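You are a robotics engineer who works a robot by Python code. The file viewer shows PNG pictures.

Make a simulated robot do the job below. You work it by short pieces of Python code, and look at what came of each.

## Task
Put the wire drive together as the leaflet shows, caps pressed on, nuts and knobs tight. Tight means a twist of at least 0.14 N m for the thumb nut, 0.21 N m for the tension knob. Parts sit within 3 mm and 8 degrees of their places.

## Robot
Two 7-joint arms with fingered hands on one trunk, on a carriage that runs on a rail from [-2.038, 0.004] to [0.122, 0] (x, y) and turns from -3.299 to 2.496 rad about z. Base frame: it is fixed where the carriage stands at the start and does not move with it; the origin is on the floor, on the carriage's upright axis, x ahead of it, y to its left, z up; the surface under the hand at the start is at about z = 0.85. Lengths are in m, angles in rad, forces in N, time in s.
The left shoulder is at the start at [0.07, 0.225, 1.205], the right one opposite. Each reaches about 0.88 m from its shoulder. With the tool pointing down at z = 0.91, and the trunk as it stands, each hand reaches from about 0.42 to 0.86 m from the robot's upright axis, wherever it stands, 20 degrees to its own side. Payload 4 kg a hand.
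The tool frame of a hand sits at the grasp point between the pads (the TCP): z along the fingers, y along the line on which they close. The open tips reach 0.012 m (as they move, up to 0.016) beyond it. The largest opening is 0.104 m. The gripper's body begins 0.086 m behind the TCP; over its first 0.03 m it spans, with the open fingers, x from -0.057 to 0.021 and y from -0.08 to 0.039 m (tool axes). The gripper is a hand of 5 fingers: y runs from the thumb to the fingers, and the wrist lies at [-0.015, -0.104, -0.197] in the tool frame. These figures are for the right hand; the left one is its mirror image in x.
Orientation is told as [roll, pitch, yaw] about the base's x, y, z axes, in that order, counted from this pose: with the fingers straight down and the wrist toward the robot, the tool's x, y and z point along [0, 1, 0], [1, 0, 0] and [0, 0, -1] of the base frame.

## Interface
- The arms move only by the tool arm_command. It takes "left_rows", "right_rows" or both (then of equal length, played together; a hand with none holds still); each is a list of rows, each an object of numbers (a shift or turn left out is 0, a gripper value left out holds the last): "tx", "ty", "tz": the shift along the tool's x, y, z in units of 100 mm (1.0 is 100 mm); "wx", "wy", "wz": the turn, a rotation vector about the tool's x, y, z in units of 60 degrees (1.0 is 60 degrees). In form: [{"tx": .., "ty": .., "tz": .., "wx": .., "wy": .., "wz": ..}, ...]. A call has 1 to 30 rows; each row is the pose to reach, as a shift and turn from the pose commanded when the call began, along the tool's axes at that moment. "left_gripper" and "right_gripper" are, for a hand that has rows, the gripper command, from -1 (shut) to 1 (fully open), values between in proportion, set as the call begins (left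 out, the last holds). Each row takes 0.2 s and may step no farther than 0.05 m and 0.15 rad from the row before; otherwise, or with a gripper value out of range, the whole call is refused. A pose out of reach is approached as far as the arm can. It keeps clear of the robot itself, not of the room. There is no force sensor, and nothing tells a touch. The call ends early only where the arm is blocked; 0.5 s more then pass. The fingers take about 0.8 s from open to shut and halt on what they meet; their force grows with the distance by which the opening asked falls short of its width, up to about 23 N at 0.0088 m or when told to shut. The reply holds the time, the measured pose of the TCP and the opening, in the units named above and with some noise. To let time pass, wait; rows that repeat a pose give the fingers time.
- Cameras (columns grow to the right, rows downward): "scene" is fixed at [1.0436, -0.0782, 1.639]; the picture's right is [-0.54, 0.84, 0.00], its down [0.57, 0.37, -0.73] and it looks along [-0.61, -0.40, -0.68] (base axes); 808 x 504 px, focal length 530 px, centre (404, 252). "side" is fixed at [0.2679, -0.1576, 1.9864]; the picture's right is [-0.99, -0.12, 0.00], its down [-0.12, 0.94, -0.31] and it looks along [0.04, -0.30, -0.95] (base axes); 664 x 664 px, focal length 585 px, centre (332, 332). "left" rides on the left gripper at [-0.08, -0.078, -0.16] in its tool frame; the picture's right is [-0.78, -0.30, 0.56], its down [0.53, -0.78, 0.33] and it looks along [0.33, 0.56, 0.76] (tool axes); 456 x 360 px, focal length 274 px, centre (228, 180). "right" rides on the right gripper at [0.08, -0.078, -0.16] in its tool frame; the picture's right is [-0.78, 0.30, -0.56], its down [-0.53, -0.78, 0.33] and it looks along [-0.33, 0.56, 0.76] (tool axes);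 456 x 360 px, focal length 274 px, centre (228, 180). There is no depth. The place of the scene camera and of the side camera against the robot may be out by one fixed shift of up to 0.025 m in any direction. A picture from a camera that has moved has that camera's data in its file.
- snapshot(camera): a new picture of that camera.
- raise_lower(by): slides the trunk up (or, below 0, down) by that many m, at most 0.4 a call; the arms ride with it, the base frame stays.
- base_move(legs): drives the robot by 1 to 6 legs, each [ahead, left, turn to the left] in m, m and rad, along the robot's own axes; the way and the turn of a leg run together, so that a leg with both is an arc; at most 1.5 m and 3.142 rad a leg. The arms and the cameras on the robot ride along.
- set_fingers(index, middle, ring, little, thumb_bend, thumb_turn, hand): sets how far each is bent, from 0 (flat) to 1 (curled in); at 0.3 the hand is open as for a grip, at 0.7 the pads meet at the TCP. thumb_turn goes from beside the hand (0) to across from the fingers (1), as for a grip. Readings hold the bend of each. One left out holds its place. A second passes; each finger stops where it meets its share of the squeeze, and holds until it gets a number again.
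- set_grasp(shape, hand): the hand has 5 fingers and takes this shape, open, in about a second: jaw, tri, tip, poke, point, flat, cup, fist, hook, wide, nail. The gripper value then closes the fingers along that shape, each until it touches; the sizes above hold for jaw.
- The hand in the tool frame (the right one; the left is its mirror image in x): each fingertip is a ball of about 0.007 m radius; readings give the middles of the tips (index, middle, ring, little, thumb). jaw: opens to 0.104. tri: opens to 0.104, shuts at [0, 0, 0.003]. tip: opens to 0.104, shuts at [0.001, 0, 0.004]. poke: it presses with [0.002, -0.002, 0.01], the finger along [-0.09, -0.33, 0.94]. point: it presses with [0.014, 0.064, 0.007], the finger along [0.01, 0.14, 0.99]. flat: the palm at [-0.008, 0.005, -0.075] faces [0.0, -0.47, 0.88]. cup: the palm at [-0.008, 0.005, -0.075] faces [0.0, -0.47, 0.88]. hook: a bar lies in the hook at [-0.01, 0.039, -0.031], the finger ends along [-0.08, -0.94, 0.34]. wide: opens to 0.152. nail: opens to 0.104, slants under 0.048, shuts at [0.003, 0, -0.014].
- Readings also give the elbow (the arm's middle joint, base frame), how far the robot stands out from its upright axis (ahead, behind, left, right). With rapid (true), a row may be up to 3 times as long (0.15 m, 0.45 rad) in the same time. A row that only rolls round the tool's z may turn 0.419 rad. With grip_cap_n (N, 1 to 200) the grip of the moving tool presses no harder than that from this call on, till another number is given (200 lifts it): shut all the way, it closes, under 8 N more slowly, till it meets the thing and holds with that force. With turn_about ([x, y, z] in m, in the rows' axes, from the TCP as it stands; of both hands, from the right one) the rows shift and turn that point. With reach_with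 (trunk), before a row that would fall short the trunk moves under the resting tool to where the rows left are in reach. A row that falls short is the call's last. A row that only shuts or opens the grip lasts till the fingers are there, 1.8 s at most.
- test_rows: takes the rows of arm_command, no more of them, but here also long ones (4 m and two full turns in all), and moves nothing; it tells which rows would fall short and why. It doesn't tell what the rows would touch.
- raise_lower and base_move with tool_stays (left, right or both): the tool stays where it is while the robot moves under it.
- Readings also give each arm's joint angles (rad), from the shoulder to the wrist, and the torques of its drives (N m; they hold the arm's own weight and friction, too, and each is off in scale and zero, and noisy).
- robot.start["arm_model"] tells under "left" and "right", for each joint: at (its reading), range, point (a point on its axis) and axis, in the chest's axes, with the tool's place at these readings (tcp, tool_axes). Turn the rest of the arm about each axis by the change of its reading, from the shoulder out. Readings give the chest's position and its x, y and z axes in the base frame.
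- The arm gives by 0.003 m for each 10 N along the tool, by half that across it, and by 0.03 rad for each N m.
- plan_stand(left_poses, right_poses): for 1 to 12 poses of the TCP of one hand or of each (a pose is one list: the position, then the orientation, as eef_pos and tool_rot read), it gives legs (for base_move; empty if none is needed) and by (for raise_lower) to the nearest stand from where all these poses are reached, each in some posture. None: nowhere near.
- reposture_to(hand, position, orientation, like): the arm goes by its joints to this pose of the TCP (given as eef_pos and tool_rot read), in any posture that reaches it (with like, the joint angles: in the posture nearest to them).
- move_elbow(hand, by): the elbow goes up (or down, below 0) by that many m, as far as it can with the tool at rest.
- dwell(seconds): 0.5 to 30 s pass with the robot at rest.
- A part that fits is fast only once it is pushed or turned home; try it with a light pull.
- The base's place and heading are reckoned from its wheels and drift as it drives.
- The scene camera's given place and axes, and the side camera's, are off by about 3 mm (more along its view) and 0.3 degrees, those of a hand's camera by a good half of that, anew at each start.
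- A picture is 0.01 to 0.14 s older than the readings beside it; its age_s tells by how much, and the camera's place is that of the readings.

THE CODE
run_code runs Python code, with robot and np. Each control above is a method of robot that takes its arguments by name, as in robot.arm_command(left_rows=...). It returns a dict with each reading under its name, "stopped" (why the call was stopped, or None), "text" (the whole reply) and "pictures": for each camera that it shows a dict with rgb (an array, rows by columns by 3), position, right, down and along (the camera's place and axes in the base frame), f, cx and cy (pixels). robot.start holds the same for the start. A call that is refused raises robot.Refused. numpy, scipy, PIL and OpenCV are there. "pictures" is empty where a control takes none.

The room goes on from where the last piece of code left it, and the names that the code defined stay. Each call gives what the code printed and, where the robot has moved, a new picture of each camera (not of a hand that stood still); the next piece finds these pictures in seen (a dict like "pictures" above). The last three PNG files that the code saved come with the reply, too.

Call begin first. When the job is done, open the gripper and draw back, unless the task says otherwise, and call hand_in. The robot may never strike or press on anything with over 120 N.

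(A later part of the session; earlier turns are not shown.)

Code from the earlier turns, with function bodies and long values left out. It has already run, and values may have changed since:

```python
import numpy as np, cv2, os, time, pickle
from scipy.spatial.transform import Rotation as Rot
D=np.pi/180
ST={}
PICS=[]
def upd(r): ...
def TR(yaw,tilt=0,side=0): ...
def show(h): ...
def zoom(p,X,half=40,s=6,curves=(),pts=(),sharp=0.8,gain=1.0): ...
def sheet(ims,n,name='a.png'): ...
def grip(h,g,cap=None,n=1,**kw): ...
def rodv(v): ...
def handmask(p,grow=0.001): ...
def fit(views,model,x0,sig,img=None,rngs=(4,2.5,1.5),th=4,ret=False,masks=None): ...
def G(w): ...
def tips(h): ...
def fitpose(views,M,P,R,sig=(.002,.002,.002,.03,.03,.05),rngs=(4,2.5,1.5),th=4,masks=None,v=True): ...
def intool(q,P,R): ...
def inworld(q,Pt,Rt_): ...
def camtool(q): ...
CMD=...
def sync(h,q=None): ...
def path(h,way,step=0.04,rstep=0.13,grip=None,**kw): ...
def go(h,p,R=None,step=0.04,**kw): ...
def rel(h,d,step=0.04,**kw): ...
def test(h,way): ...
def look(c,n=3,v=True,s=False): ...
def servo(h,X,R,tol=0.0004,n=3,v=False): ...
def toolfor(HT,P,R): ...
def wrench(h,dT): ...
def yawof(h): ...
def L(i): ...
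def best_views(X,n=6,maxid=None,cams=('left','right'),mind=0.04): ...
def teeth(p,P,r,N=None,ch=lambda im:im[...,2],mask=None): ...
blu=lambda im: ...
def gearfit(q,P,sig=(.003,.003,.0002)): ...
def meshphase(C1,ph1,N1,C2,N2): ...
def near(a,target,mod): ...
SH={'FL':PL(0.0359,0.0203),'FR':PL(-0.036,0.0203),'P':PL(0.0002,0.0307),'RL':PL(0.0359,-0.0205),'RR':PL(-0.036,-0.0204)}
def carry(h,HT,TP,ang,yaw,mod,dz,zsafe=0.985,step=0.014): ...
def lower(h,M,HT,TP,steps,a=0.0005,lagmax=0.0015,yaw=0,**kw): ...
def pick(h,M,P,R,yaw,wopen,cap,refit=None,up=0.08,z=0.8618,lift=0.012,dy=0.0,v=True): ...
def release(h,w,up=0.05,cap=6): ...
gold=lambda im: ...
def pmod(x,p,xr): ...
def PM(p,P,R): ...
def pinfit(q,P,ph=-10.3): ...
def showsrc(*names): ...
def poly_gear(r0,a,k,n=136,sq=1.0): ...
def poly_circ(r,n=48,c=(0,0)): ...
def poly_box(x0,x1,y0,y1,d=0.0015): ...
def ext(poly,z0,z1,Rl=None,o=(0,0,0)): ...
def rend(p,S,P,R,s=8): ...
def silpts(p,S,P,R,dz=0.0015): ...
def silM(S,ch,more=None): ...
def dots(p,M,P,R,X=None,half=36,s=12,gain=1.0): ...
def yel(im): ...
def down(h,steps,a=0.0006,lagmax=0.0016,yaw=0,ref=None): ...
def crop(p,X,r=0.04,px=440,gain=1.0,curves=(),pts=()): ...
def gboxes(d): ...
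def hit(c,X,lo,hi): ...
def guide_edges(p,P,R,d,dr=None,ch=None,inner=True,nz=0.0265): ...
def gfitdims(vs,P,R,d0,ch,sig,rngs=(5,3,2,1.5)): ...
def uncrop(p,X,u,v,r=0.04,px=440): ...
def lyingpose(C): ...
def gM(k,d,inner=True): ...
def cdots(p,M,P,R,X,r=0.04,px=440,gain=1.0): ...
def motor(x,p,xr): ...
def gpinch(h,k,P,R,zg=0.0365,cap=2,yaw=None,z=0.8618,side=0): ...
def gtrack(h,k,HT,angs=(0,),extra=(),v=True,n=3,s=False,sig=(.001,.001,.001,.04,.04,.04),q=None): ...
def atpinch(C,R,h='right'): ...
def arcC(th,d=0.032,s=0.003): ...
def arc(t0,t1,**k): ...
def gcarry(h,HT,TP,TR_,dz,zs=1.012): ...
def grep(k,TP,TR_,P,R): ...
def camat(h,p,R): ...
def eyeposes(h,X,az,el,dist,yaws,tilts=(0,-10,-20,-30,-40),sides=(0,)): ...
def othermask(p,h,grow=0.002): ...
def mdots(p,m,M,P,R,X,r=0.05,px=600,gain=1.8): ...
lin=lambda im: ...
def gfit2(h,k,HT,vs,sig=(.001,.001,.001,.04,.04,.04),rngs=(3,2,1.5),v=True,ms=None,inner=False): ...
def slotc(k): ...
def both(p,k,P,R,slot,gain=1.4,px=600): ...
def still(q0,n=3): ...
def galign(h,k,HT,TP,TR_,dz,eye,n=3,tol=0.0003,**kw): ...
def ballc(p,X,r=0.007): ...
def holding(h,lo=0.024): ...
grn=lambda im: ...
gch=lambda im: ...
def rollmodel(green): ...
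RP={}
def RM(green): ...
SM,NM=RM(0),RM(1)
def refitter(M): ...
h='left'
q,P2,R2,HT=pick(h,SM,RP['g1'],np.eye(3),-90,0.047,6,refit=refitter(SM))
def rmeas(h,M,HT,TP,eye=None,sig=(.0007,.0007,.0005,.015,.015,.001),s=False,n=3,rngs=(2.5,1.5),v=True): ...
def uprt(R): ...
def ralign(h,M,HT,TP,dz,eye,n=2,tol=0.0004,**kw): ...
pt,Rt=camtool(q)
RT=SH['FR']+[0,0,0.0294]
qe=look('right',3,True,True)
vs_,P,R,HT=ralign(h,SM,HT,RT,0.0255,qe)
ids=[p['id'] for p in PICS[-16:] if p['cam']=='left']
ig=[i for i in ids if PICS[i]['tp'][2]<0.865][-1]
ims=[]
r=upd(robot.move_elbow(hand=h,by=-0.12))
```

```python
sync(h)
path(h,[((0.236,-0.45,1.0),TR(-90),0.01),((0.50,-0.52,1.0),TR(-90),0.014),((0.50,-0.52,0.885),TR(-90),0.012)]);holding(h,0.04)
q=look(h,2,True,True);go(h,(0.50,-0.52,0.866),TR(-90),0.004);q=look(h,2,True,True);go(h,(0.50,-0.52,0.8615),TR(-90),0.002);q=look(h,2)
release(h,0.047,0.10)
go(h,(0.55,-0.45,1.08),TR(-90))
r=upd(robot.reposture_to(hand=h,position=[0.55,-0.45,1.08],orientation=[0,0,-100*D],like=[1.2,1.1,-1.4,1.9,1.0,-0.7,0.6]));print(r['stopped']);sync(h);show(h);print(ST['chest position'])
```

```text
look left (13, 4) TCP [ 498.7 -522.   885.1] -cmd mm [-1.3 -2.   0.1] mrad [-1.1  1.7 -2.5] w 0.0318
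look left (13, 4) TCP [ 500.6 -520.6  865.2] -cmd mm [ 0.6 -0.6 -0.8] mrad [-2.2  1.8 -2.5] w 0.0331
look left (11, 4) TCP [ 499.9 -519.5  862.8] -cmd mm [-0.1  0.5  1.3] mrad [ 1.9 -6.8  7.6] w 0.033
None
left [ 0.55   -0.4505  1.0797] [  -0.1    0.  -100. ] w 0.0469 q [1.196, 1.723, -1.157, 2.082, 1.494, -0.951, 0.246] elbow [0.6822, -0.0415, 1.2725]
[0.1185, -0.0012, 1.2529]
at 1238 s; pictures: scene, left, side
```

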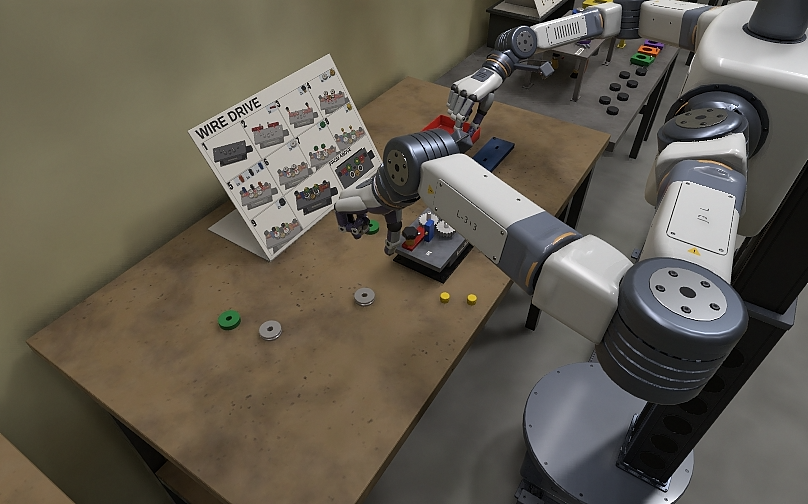

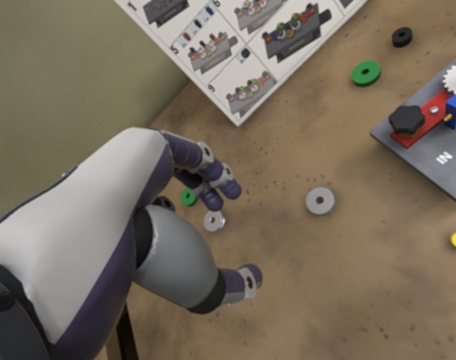

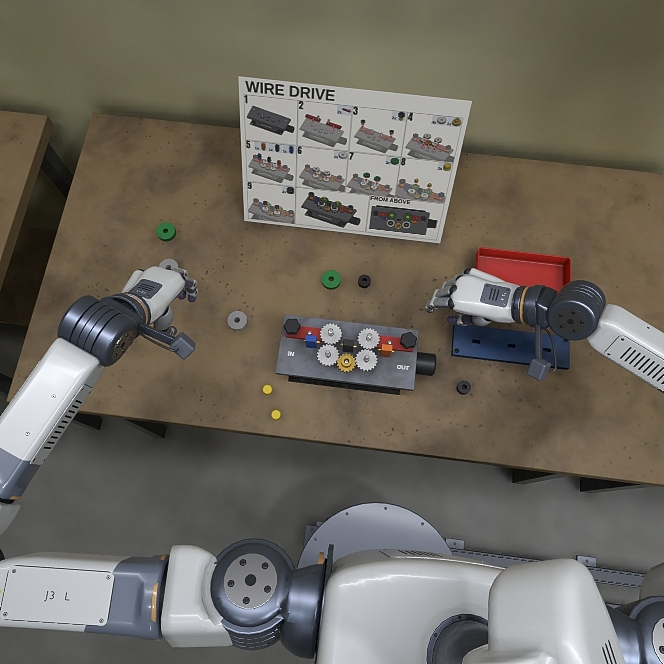

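```python
def pick2(h,M,P,yaw,wopen,cap,z=0.8618,up=0.08,lift=0.012,dy=0.0):
    Rg=TR(yaw);Xg=np.array([P[0],P[1],z])-Rg@[0,dy,0]
    go(h,Xg+[0,0,up],Rg,grip=G(wopen));go(h,Xg+[0,0,0.03],Rg,0.015)
    q=look(h,2,False,True);P,_=refitter(M)(q,P);Xg=np.array([P[0],P[1],z])-Rg@[0,dy,0]
    go(h,Xg+[0,0,0.003],Rg,0.01);q=look(h,2,False,True);go(h,Xg-[0,0,0.0003],Rg,0.003);q=look(h,2)
    e=Xg-camtool(q)[0]
    if np.abs(e[:2]).max()>0.001 or e[2]<-0.0008: rel(h,[*np.clip(e[:2],-.002,.002),max(min(e[2],0),-0.001)]);q=look(h,2)
    grip(h,-1,cap=min(cap,6),n=4)
    if cap>6:grip(h,-1,cap=cap,n=2)
    qg=look(h,3,False)
    P1,R1=fitpose(qg,M,P,np.eye(3),sig=(.002,.002,.0001,.001,.001,.001),rngs=(4,2,1.3),v=False);HT=intool(qg,P1,R1)
    rel(h,[0,0,lift],0.003);q=look(h,3,False,True)
    print('in tool',np.round(HT[0]*1e3,1),[tips(h)[i] for i in(0,1,4)],ST[h+'_gripper_width'])
    return qg,q,HT
def cmp2(qs,uv=None,half=36,s=8,gain=1.3,name='b.png'):
    uv=uv or ((238,232) if qs[0]['cam']=='left' else (218,232));ims=[];n=2*half*s
    for p in qs:
        im=zoom(p,uv,half,s,gain=gain)
        for g in range(0,n,4*s): im[g]=im[g]//2+np.array([0,127,127],np.uint8);im[:,g]=im[:,g]//2+np.array([0,127,127],np.uint8)
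        ims.append(im)
    sheet(ims,len(ims),name)
qg,q,HT=pick2(h,SM,np.array([0.50,-0.52,RP['g1'][2]]),-90,0.047,6);show(h)
carry(h,HT,RT,0,-90,0,0.030,zsafe=0.985);holding(h,0.04);show(h)
qe=look('right',3,True,True)
X,Rr=toolfor(HT,RT+[0,0,0.0255],uprt(inworld(look(h,2,False,True),*HT)[1]))
q2=servo(h,X,Rr,tol=0.0004,n=3)
vs_,P,R,H2=rmeas(h,SM,HT,RT,qe)
cmp2([qg,q,vs_[0]])
sheet([dots(p,SM,*inworld(vs_[0],*HT),P-[0,0,0.01],50,8,1.2) for p in vs_],2,'a.png')
```

```text
look left (12, 4) TCP [ 500.7 -519.8  862.3] -cmd mm [ 0.1 -0.2  0.8] mrad [2.6 1.  0.2] w 0.0469
in tool [-0.5 -1.  -1.7] [[-9.0, 22.8, 3.8], [9.1, 22.0, 4.6], [0.7, -25.1, 2.5]] 0.0322
left [ 0.5021 -0.5191  0.875 ] [ -0.1   0.1 -90. ] w 0.0322 q [0.983, 1.312, -1.459, 1.861, 0.731, -0.703, 0.941] elbow [0.6659, -0.162, 1.1977]
left [ 0.2364 -0.4493  0.9704] [ -0.1   0.2 -90. ] w 0.0322 q [1.147, 0.789, -1.445, 2.314, 0.59, -1.581, 1.475] elbow [0.5688, -0.3065, 1.1533]
look right (35, 50) TCP [ 119.4 -520.1 1030. ] -cmd mm [0.  0.  0.1] mrad [ 0.2  0.4 -0.3] w 0.0313
servo left left over mm [-0.16  0.22  0.25] (22, 42)
part-target [ 0.36 -0.69 24.51] tilt [-0.6  0.3] in tool [-0.3 -0.5 -1. ] tcp-cmd [-0.  0.  0.] n 98 med 0.13 (24, 42)
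at 1254 s; pictures: scene, left, side, b.png, a.png
```

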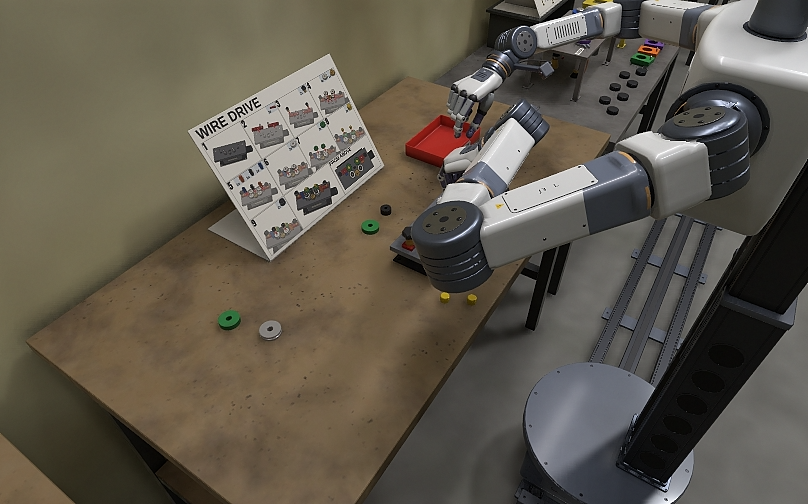

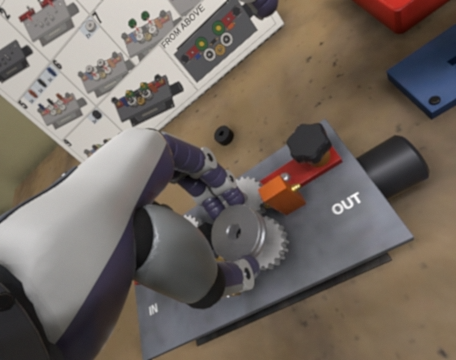

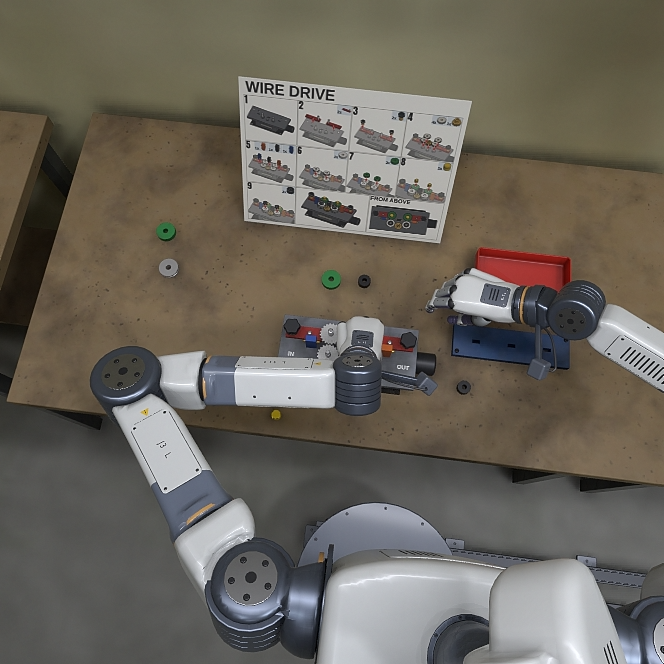

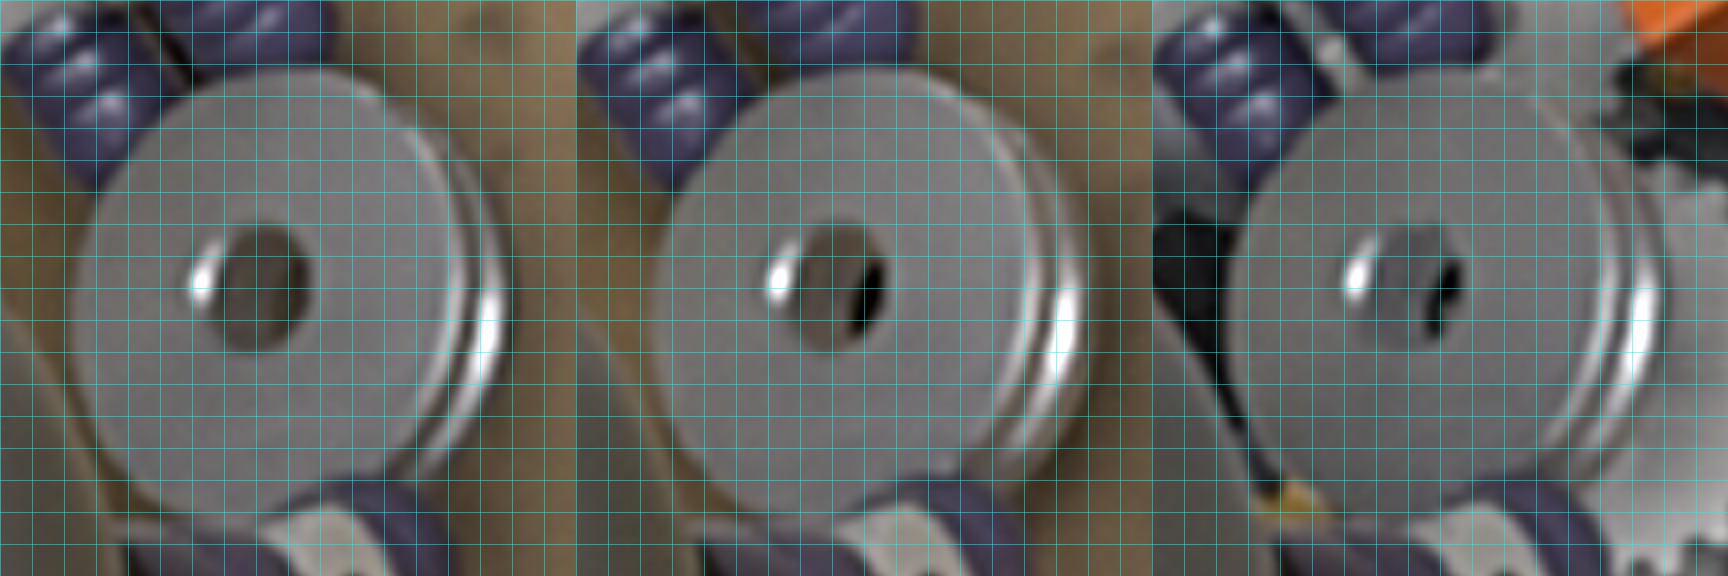

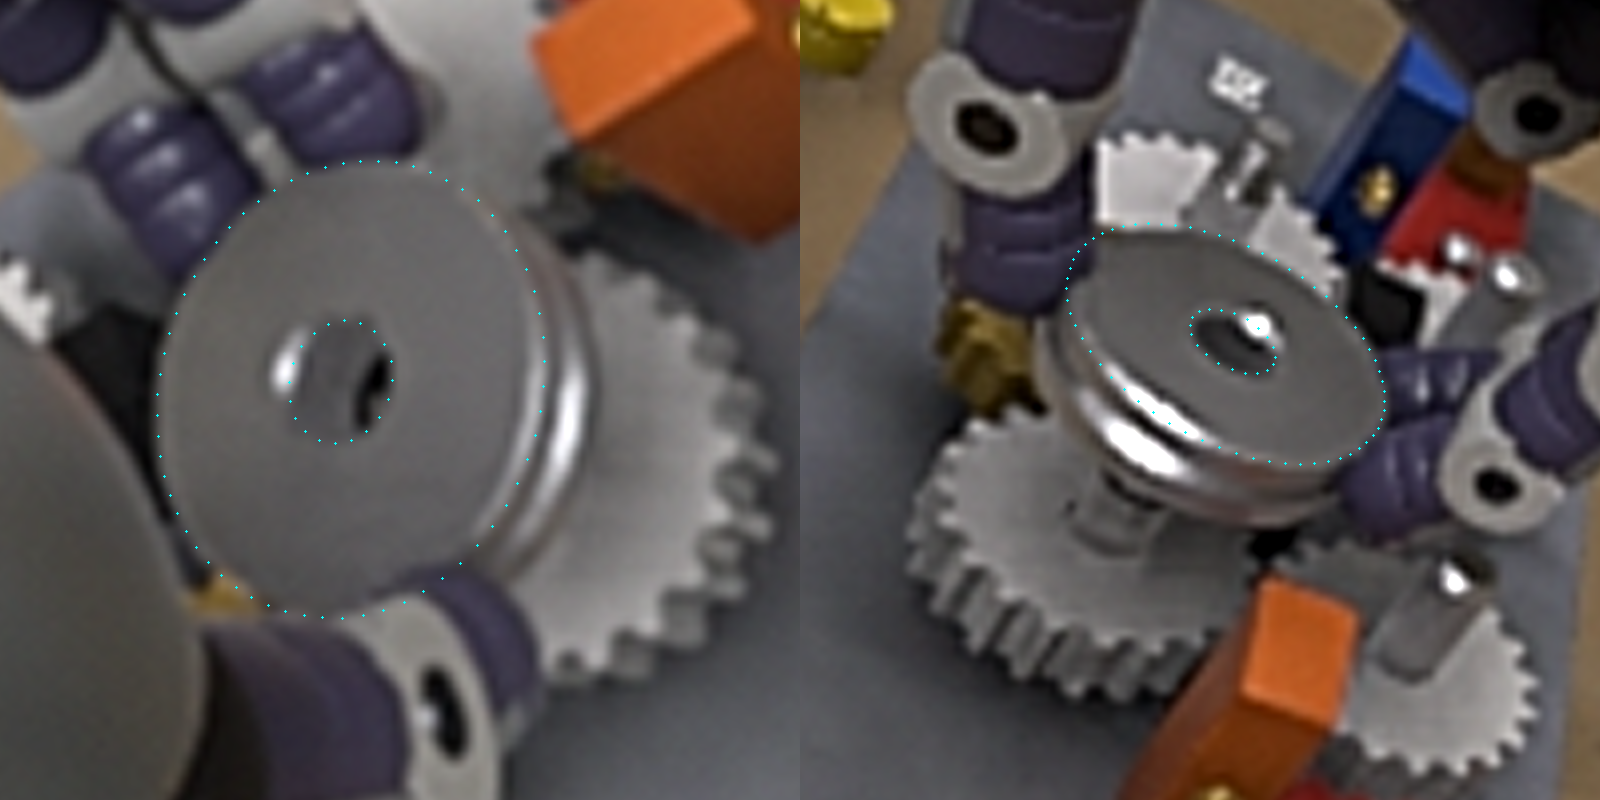

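```python
HT=((HT[0]+H2[0])/2,HT[1])
rel(h,[-0.0002,0.0005,0])
ql=down(h,[-0.002,0.003,0.004,0.003,0.002,0.0015],a=0.0005,lagmax=0.0013,ref=(HT,RT))
vs_,P,R,H2=rmeas(h,SM,HT,RT,qe)
sheet([dots(p,SM,P,R,P-[0,0,0.005],50,8,1.2) for p in vs_],2,'a.png')
```

```text
tcp-cmd [-0.3  0.2  0. ] part-target [-0.2  0.2 22.9] (24, 40) 0.0322
tcp-cmd [-0.3 -0.1  1.5] part-target [-0.3 -0.1 21.4] (24, 40) 0.0322
part-target [-0.24 -0.38 21.06] tilt [-0.6  0.5] in tool [-0.3 -0.4 -1. ] tcp-cmd [-0.4 -0.1  1.5] n 95 med 0.17 (23, 40)
at 1257 s; pictures: scene, left, side, a.png
```

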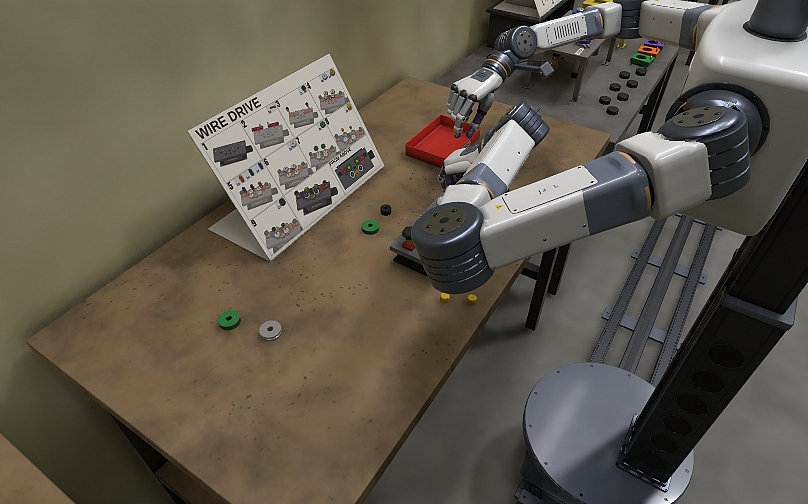

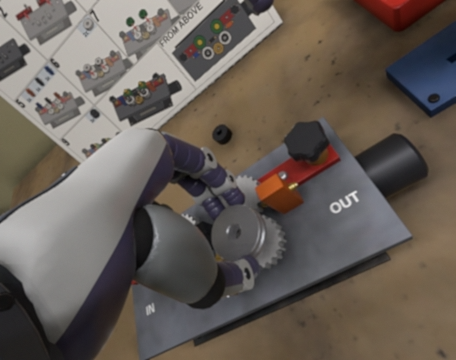

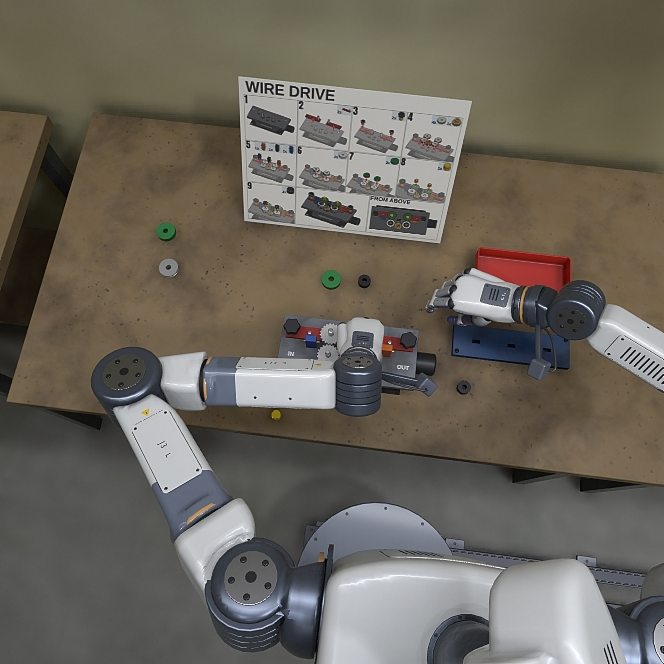

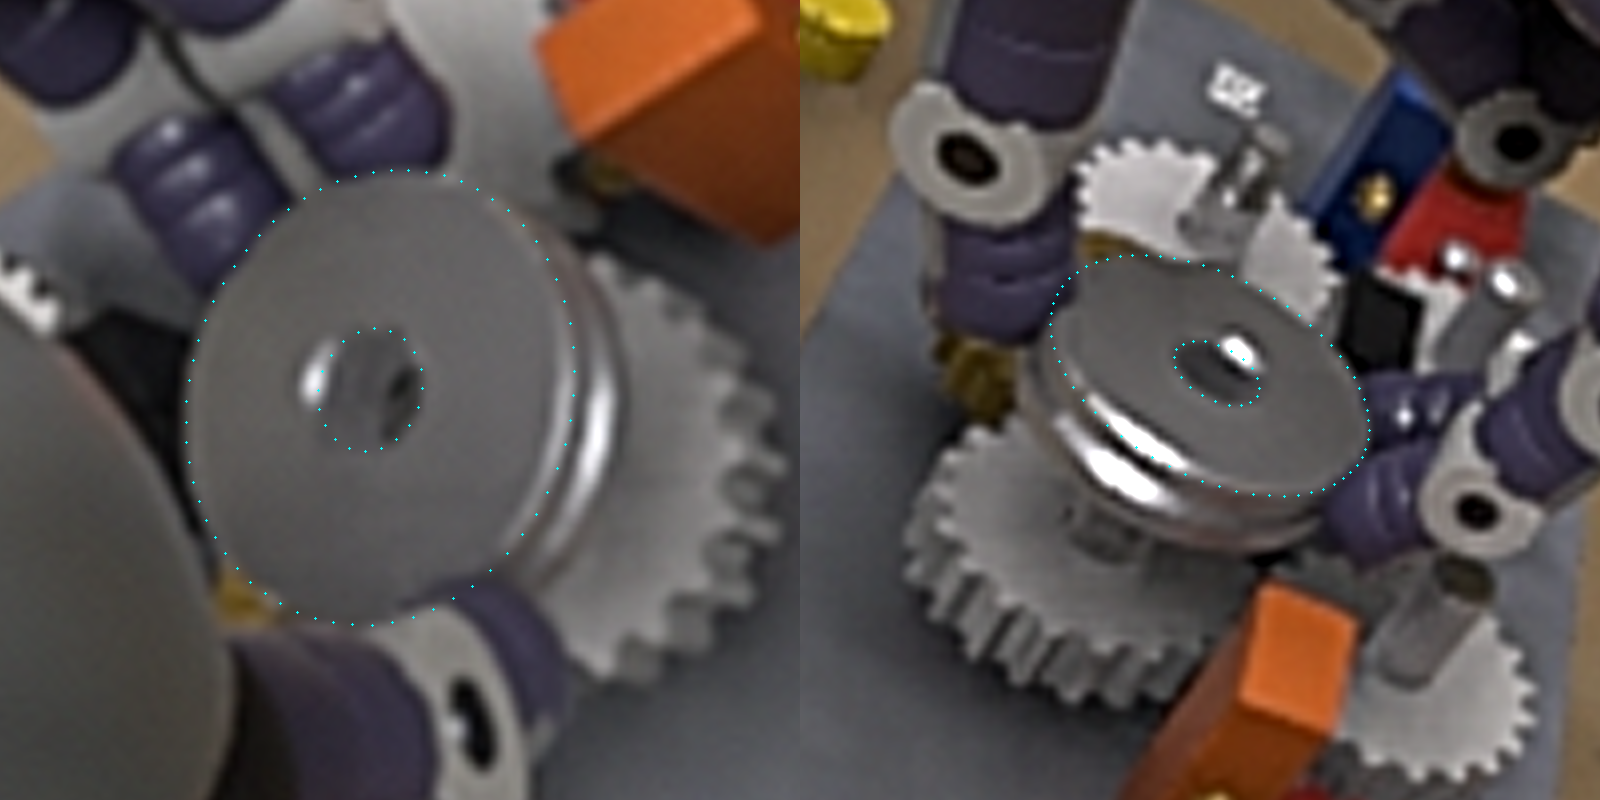

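```python
rel(h,[0,0,0.0006])
def spiral(h,pts,ref,lag=0.0004):
    p0,R_=CMD[h]
    for d in pts:
        go(h,p0+[d[0],d[1],0],R_,0.002);q=look(h,2,False);pt=camtool(q)[0];l=pt[2]-p0[2]
        print(np.round(np.array(d)*1e3,1),'tcp-cmd',np.round((pt-CMD[h][0])*1e3,1),'part',np.round((inworld(q,*ref[0])[0]-ref[1])*1e3,1))
        if l<lag:return True
    return False
ok=spiral(h,[(0.0012,0),(0.0008,0.001),(-0.0003,0.0013),(-0.0012,0.0003),(-0.0008,-0.001),(0.0004,-0.0013),(0.0015,-0.0006)],(HT,RT));print(ok)
```

```text
[1.2 0. ] tcp-cmd [-0.2 -0.4  1.3] part [ 1.1 -0.4 21.8]
[0.8 1. ] tcp-cmd [-0.2 -0.8  0.8] part [ 0.7  0.2 21.3]
[-0.3  1.3] tcp-cmd [-0.5 -0.7  1.4] part [-0.8  0.6 21.9]
[-1.2  0.3] tcp-cmd [ 0.9 -0.5  1.4] part [-0.2 -0.1 21.9]
[-0.8 -1. ] tcp-cmd [-0.2 -0.   1.3] part [-0.9 -1.  21.8]
[ 0.4 -1.3] tcp-cmd [-1.  -0.7  0.9] part [-0.5 -1.9 21.4]
[ 1.5 -0.6] tcp-cmd [-0.2 -0.5  1.6] part [ 1.3 -1.  22.1]
False
at 1260 s; pictures: scene, side
```

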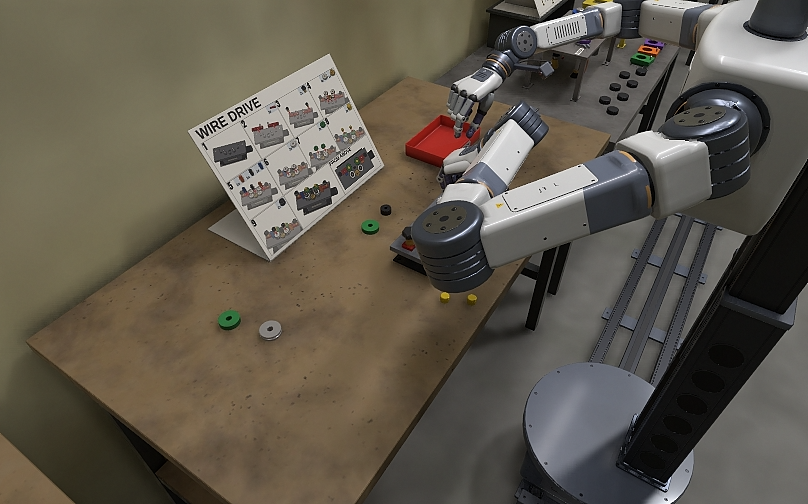

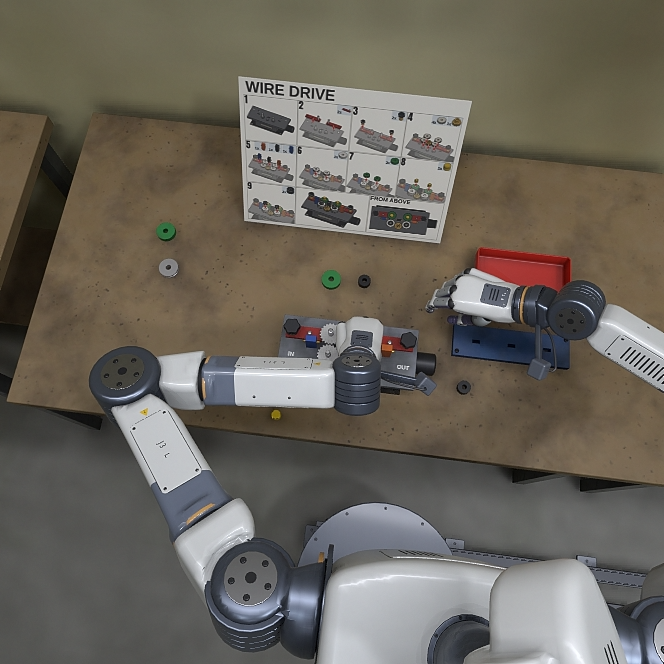

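```python
rel(h,[-0.0015,0.0009,0])
ql=down(h,[-0.0015,0.001],a=0.0005,lagmax=0.0028,ref=(HT,RT));print(ST['chest position'],ST['left_joint torques'])
vs_,P,R,H2=rmeas(h,SM,HT,RT,qe)
sheet([dots(p,SM,P,R,P-[0,0,0.005],50,8,1.2) for p in vs_],2,'a.png')
```

```text
tcp-cmd [-1.5 -0.8  1.3] part-target [-1.4 -0.5 20.2] (21, 39) 0.0322
tcp-cmd [-0.6 -0.5  1.7] part-target [-0.5 -0.2 19.7] (24, 39) 0.0322
[0.119, 0.0002, 1.2562] [14.36, 2.84, 4.99, 2.06, -0.8, -0.1, 0.1]
part-target [-0.44 -0.41 19.33] tilt [-0.9  0.2] in tool [-0.3 -0.4 -1. ] tcp-cmd [-0.6 -0.5  1.7] n 98 med 0.18 (25, 39)
at 1262 s; pictures: scene, side, a.png
```

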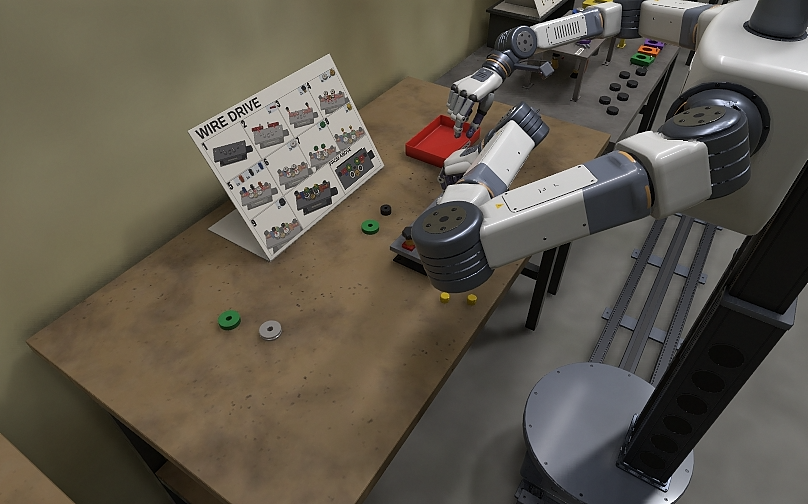

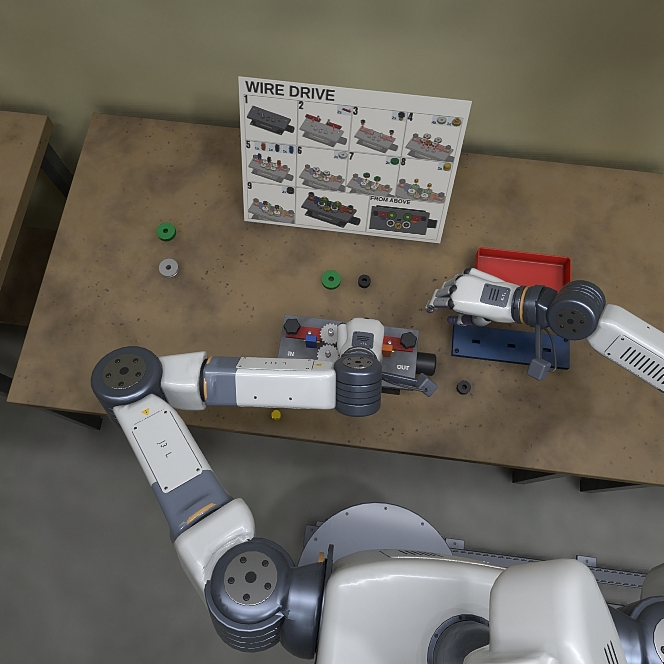

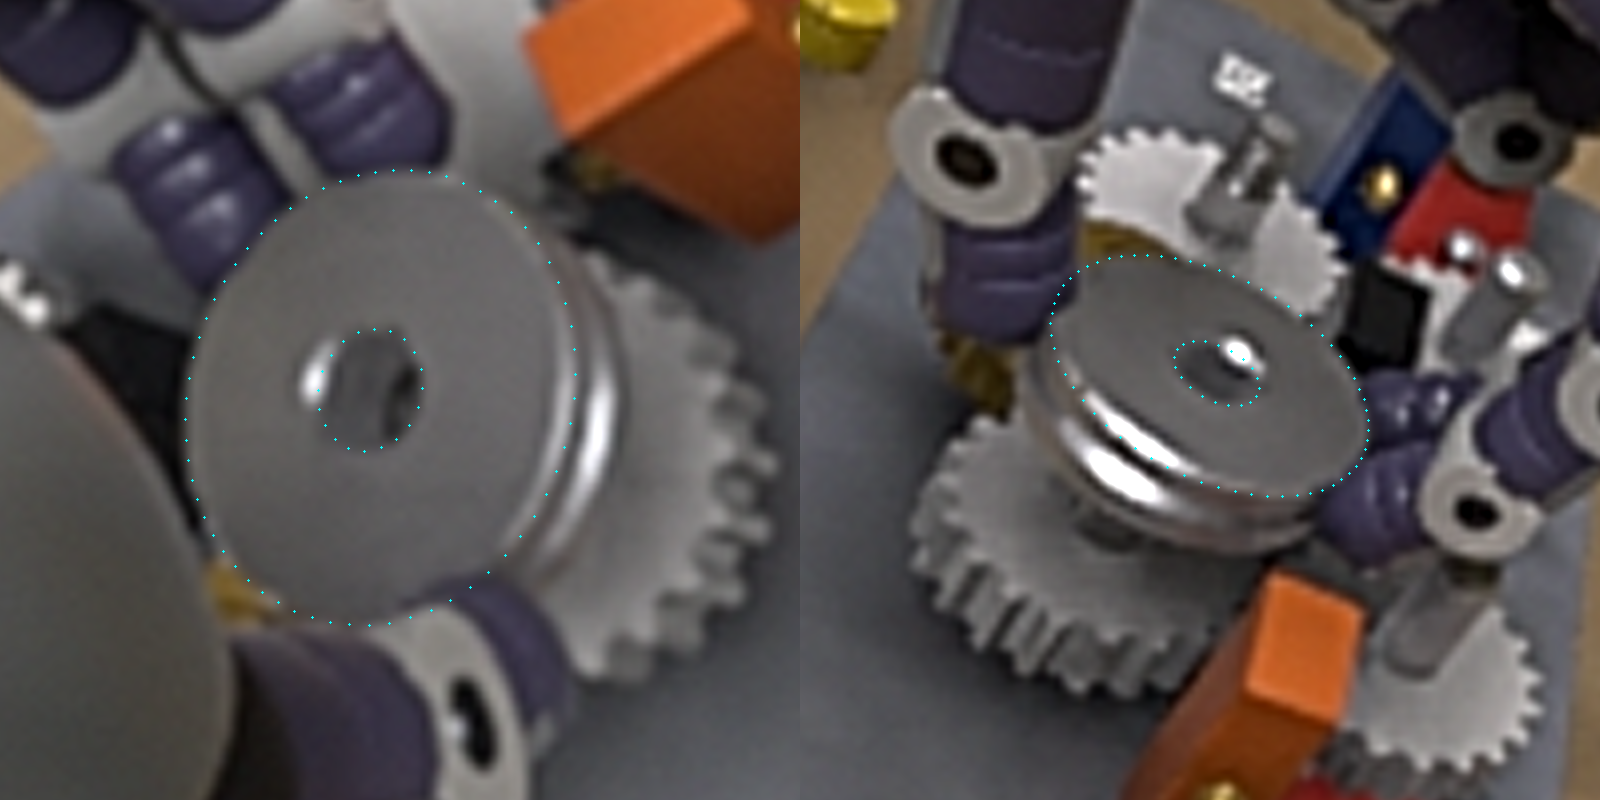

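```python
rel(h,[0.0004,0.0003,0])
ql=down(h,[0.003,0.003,0.002,0.0015],a=0.0005,lagmax=0.0027,ref=(HT,RT))
vs_,P,R,H2=rmeas(h,SM,HT,RT,qe)
sheet([dots(p,SM,P,R,P-[0,0,0.005],50,8,1.2) for p in vs_],2,'a.png')
```

```text
tcp-cmd [-0.2 -0.5  1.3] part-target [ 0.3  0.2 16.3] (24, 37) 0.0322
tcp-cmd [-0.7 -0.4  1.2] part-target [-0.2  0.3 13.2] (22, 36) 0.0322
tcp-cmd [-1.3  0.6  0.9] part-target [-0.8  1.3 10.8] (23, 34) 0.0322
tcp-cmd [-0.9 -0.1  1.6] part-target [-0.4  0.5 10.1] (23, 34) 0.0322
part-target [-0.43  0.37  9.94] tilt [-0.8  0.3] in tool [-0.5 -0.5 -1.2] tcp-cmd [-0.8 -0.1  1.6] n 92 med 0.14 (24, 34)
at 1269 s; pictures: scene, left, side, a.png
```

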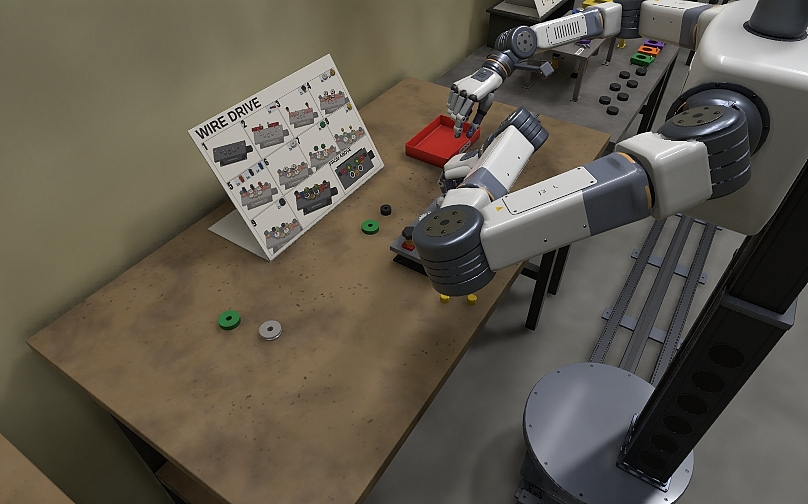

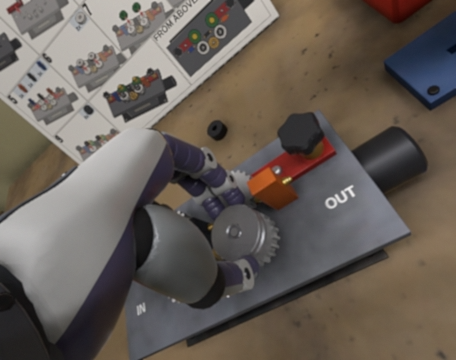

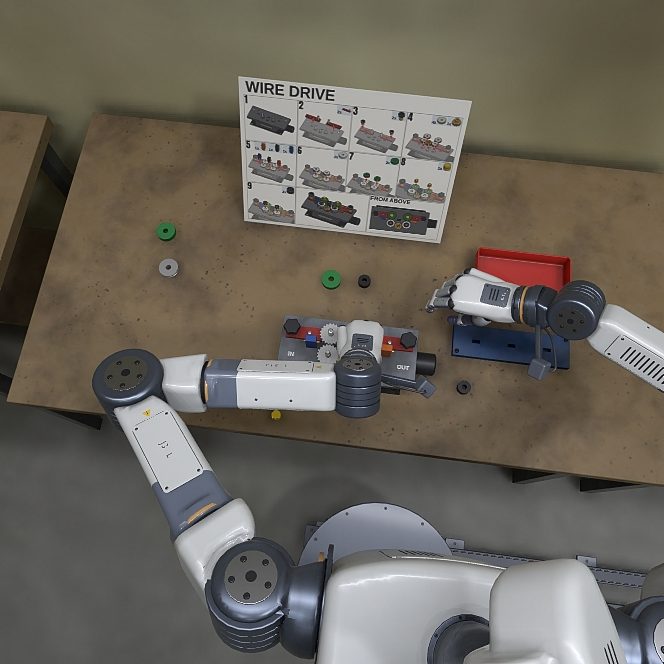

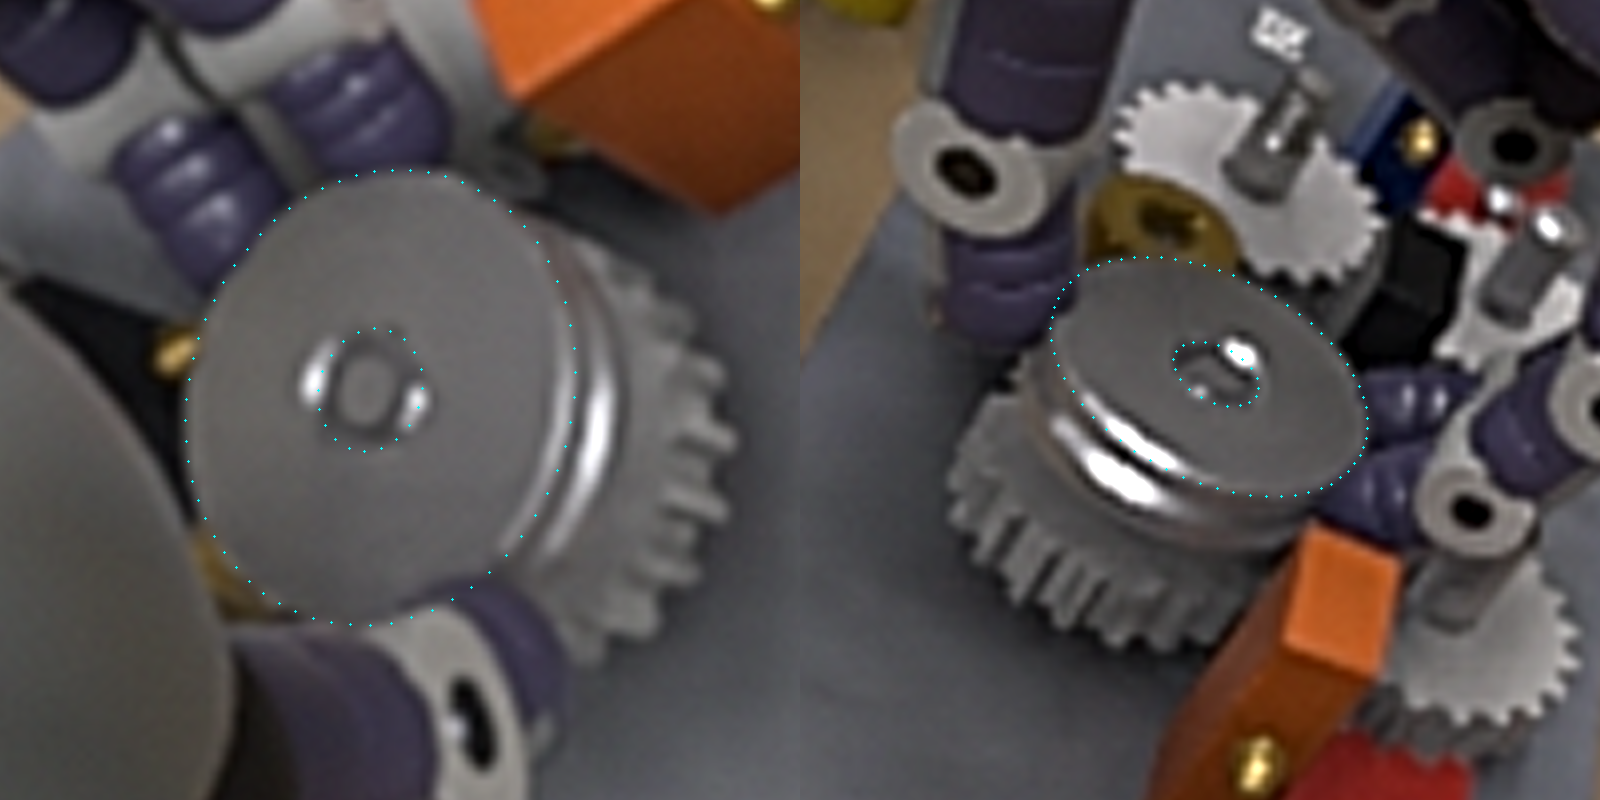

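```python
release(h,0.043,0.055)
q=look(h,3,True,True);qs=still(qe)
P,R=fitpose([q,qs],SM,RT,np.eye(3),sig=(.001,.001,.002,.02,.02,.001),rngs=(4,2.5,1.5));print(np.round((P-SH['FR'])*1e3,2),np.round(R[:2,2]/D,1))
sheet([dots(p,SM,P,R,P,50,8,1.2) for p in(q,qs)],2,'a.png')
```

```text
look left (26, 49) TCP [ 235.4 -449.2 1006. ] -cmd mm [-1.4  1.4  0.7] mrad [-0.9 -0.1 -0.1] w 0.0419
 fit n 134 med px 0.17 d mm [ 0.34 -0.44  0.18] deg [ 0.2 -1.6  0. ] sd [0.08 0.05 0.1 ] [0.3 0.2 0.1]
[ 0.34 -0.44 29.58] [-1.6 -0.2]
at 1272 s; pictures: scene, left, side, a.png
```

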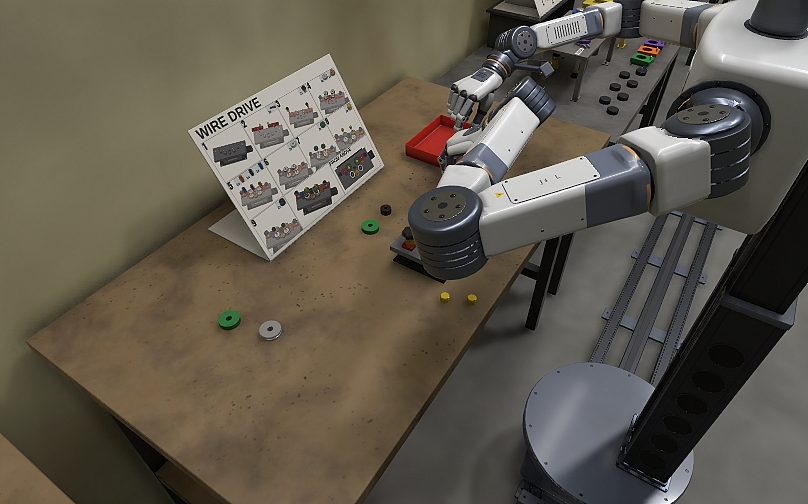

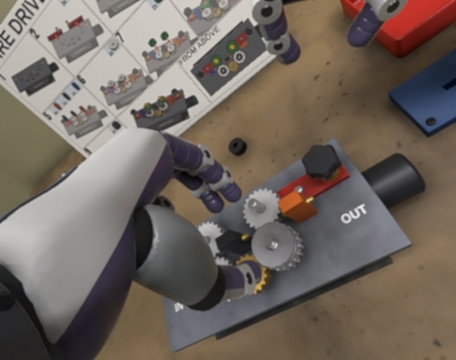

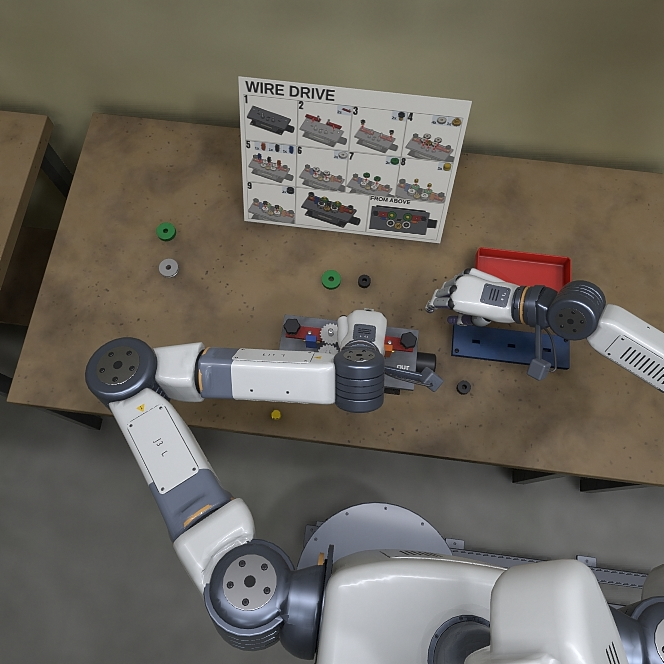

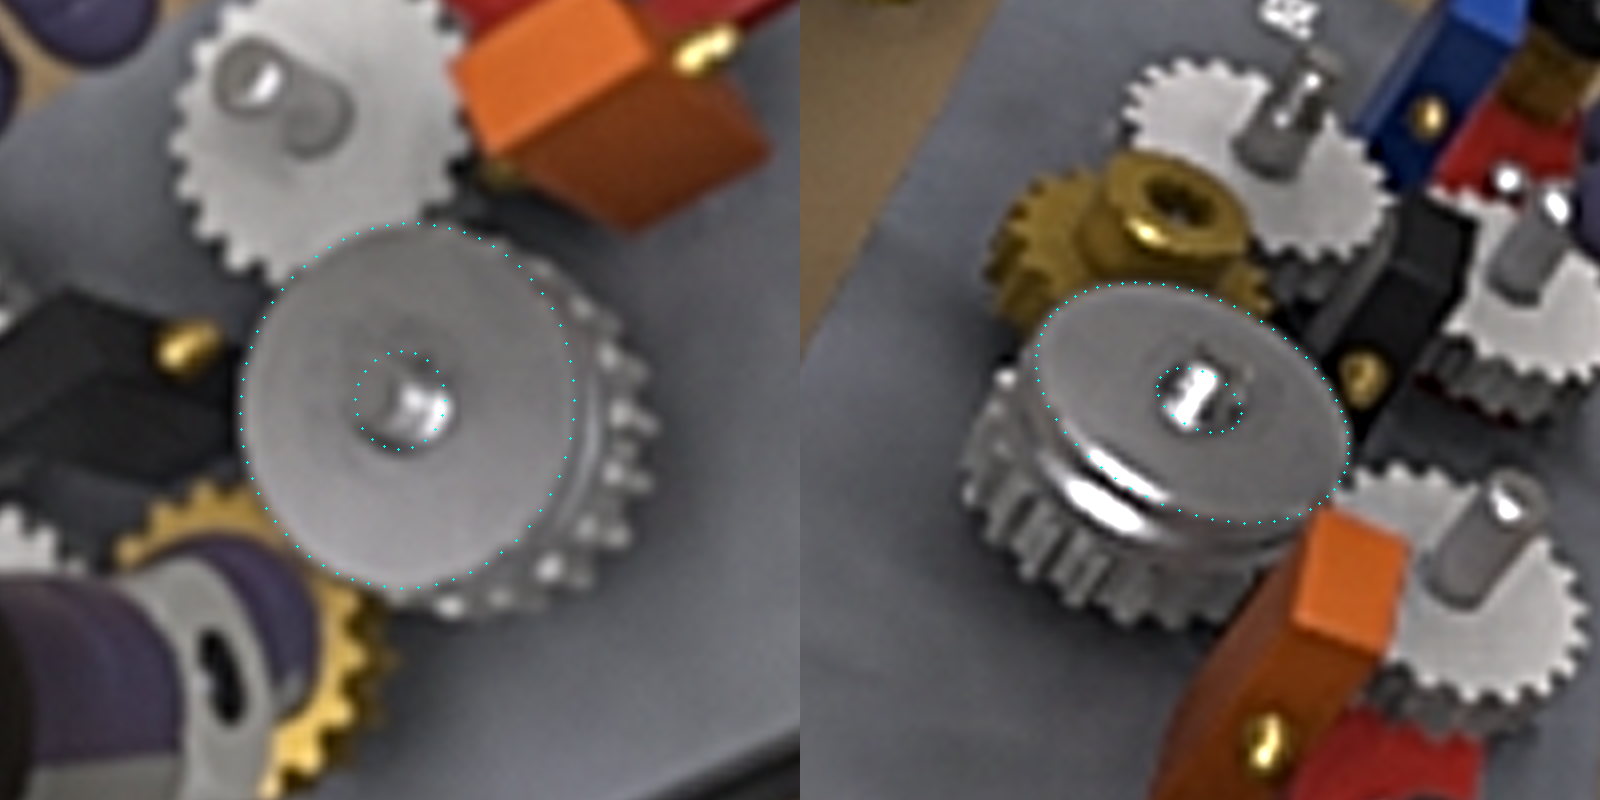

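```python
go(h,(0.50,-0.54,1.0),TR(-85))
X=np.r_[RP['g2'][:2],0.8618];print(test(h,[(X+[0,0,0.08],TR(-75)),(X,TR(-75))]).split('\nleft fing')[0])
qg,q,HT=pick2(h,SM,RP['g2'],-75,0.047,6);holding(h,0.04)
RT=SH['FL']+[0,0,0.0294]
carry(h,HT,RT,0,-90,0,0.030,zsafe=0.985);holding(h,0.04);show(h)
go('right',(0.17,-0.52,1.03),TR(-12,-24));qe=look('right',3,True,True)
X,Rr=toolfor(HT,RT+[0,0,0.0255],uprt(inworld(look(h,2,False,True),*HT)[1]))
q2=servo(h,X,Rr,tol=0.0004,n=3)
vs_,P,R,H2=rmeas(h,SM,HT,RT,qe)
cmp2([qg,q,vs_[0]])
sheet([dots(p,SM,*inworld(vs_[0],*HT),P-[0,0,0.01],50,8,1.2) for p in vs_],2,'a.png')
```

```text
every row is in reach
look left (15, 0) TCP [ 662.5 -616.6  862.1] -cmd mm [ 0.5 -0.2  0.6] mrad [ 3.7 -4.9 -3.6] w 0.0454
in tool [-0.7 -0.5 -1.8] [[-8.9, 23.3, 4.4], [8.9, 22.9, 4.3], [-0.3, -25.6, 2.4]] 0.0319
left [ 0.3075 -0.4495  0.9721] [  0.2  -0.1 -89.8] w 0.0321 q [1.141, 1.044, -1.428, 2.361, 0.627, -1.408, 1.367] elbow [0.6271, -0.247, 1.1791]
look right (42, 51) TCP [ 170.3 -519.1 1029.6] -cmd mm [ 0.3  0.9 -0.4] mrad [ 1.1  1.2 -0.2] w 0.0313
servo left left over mm [-0.62  0.59  0.41] (23, 39)
part-target [ 0.96 -1.08 24.34] tilt [-1.7  0.6] in tool [-0.3  0.  -1. ] tcp-cmd [0. 0. 0.] n 100 med 0.15 (22, 39)
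at 1293 s; pictures: scene, right, left, side, b.png, a.png
```

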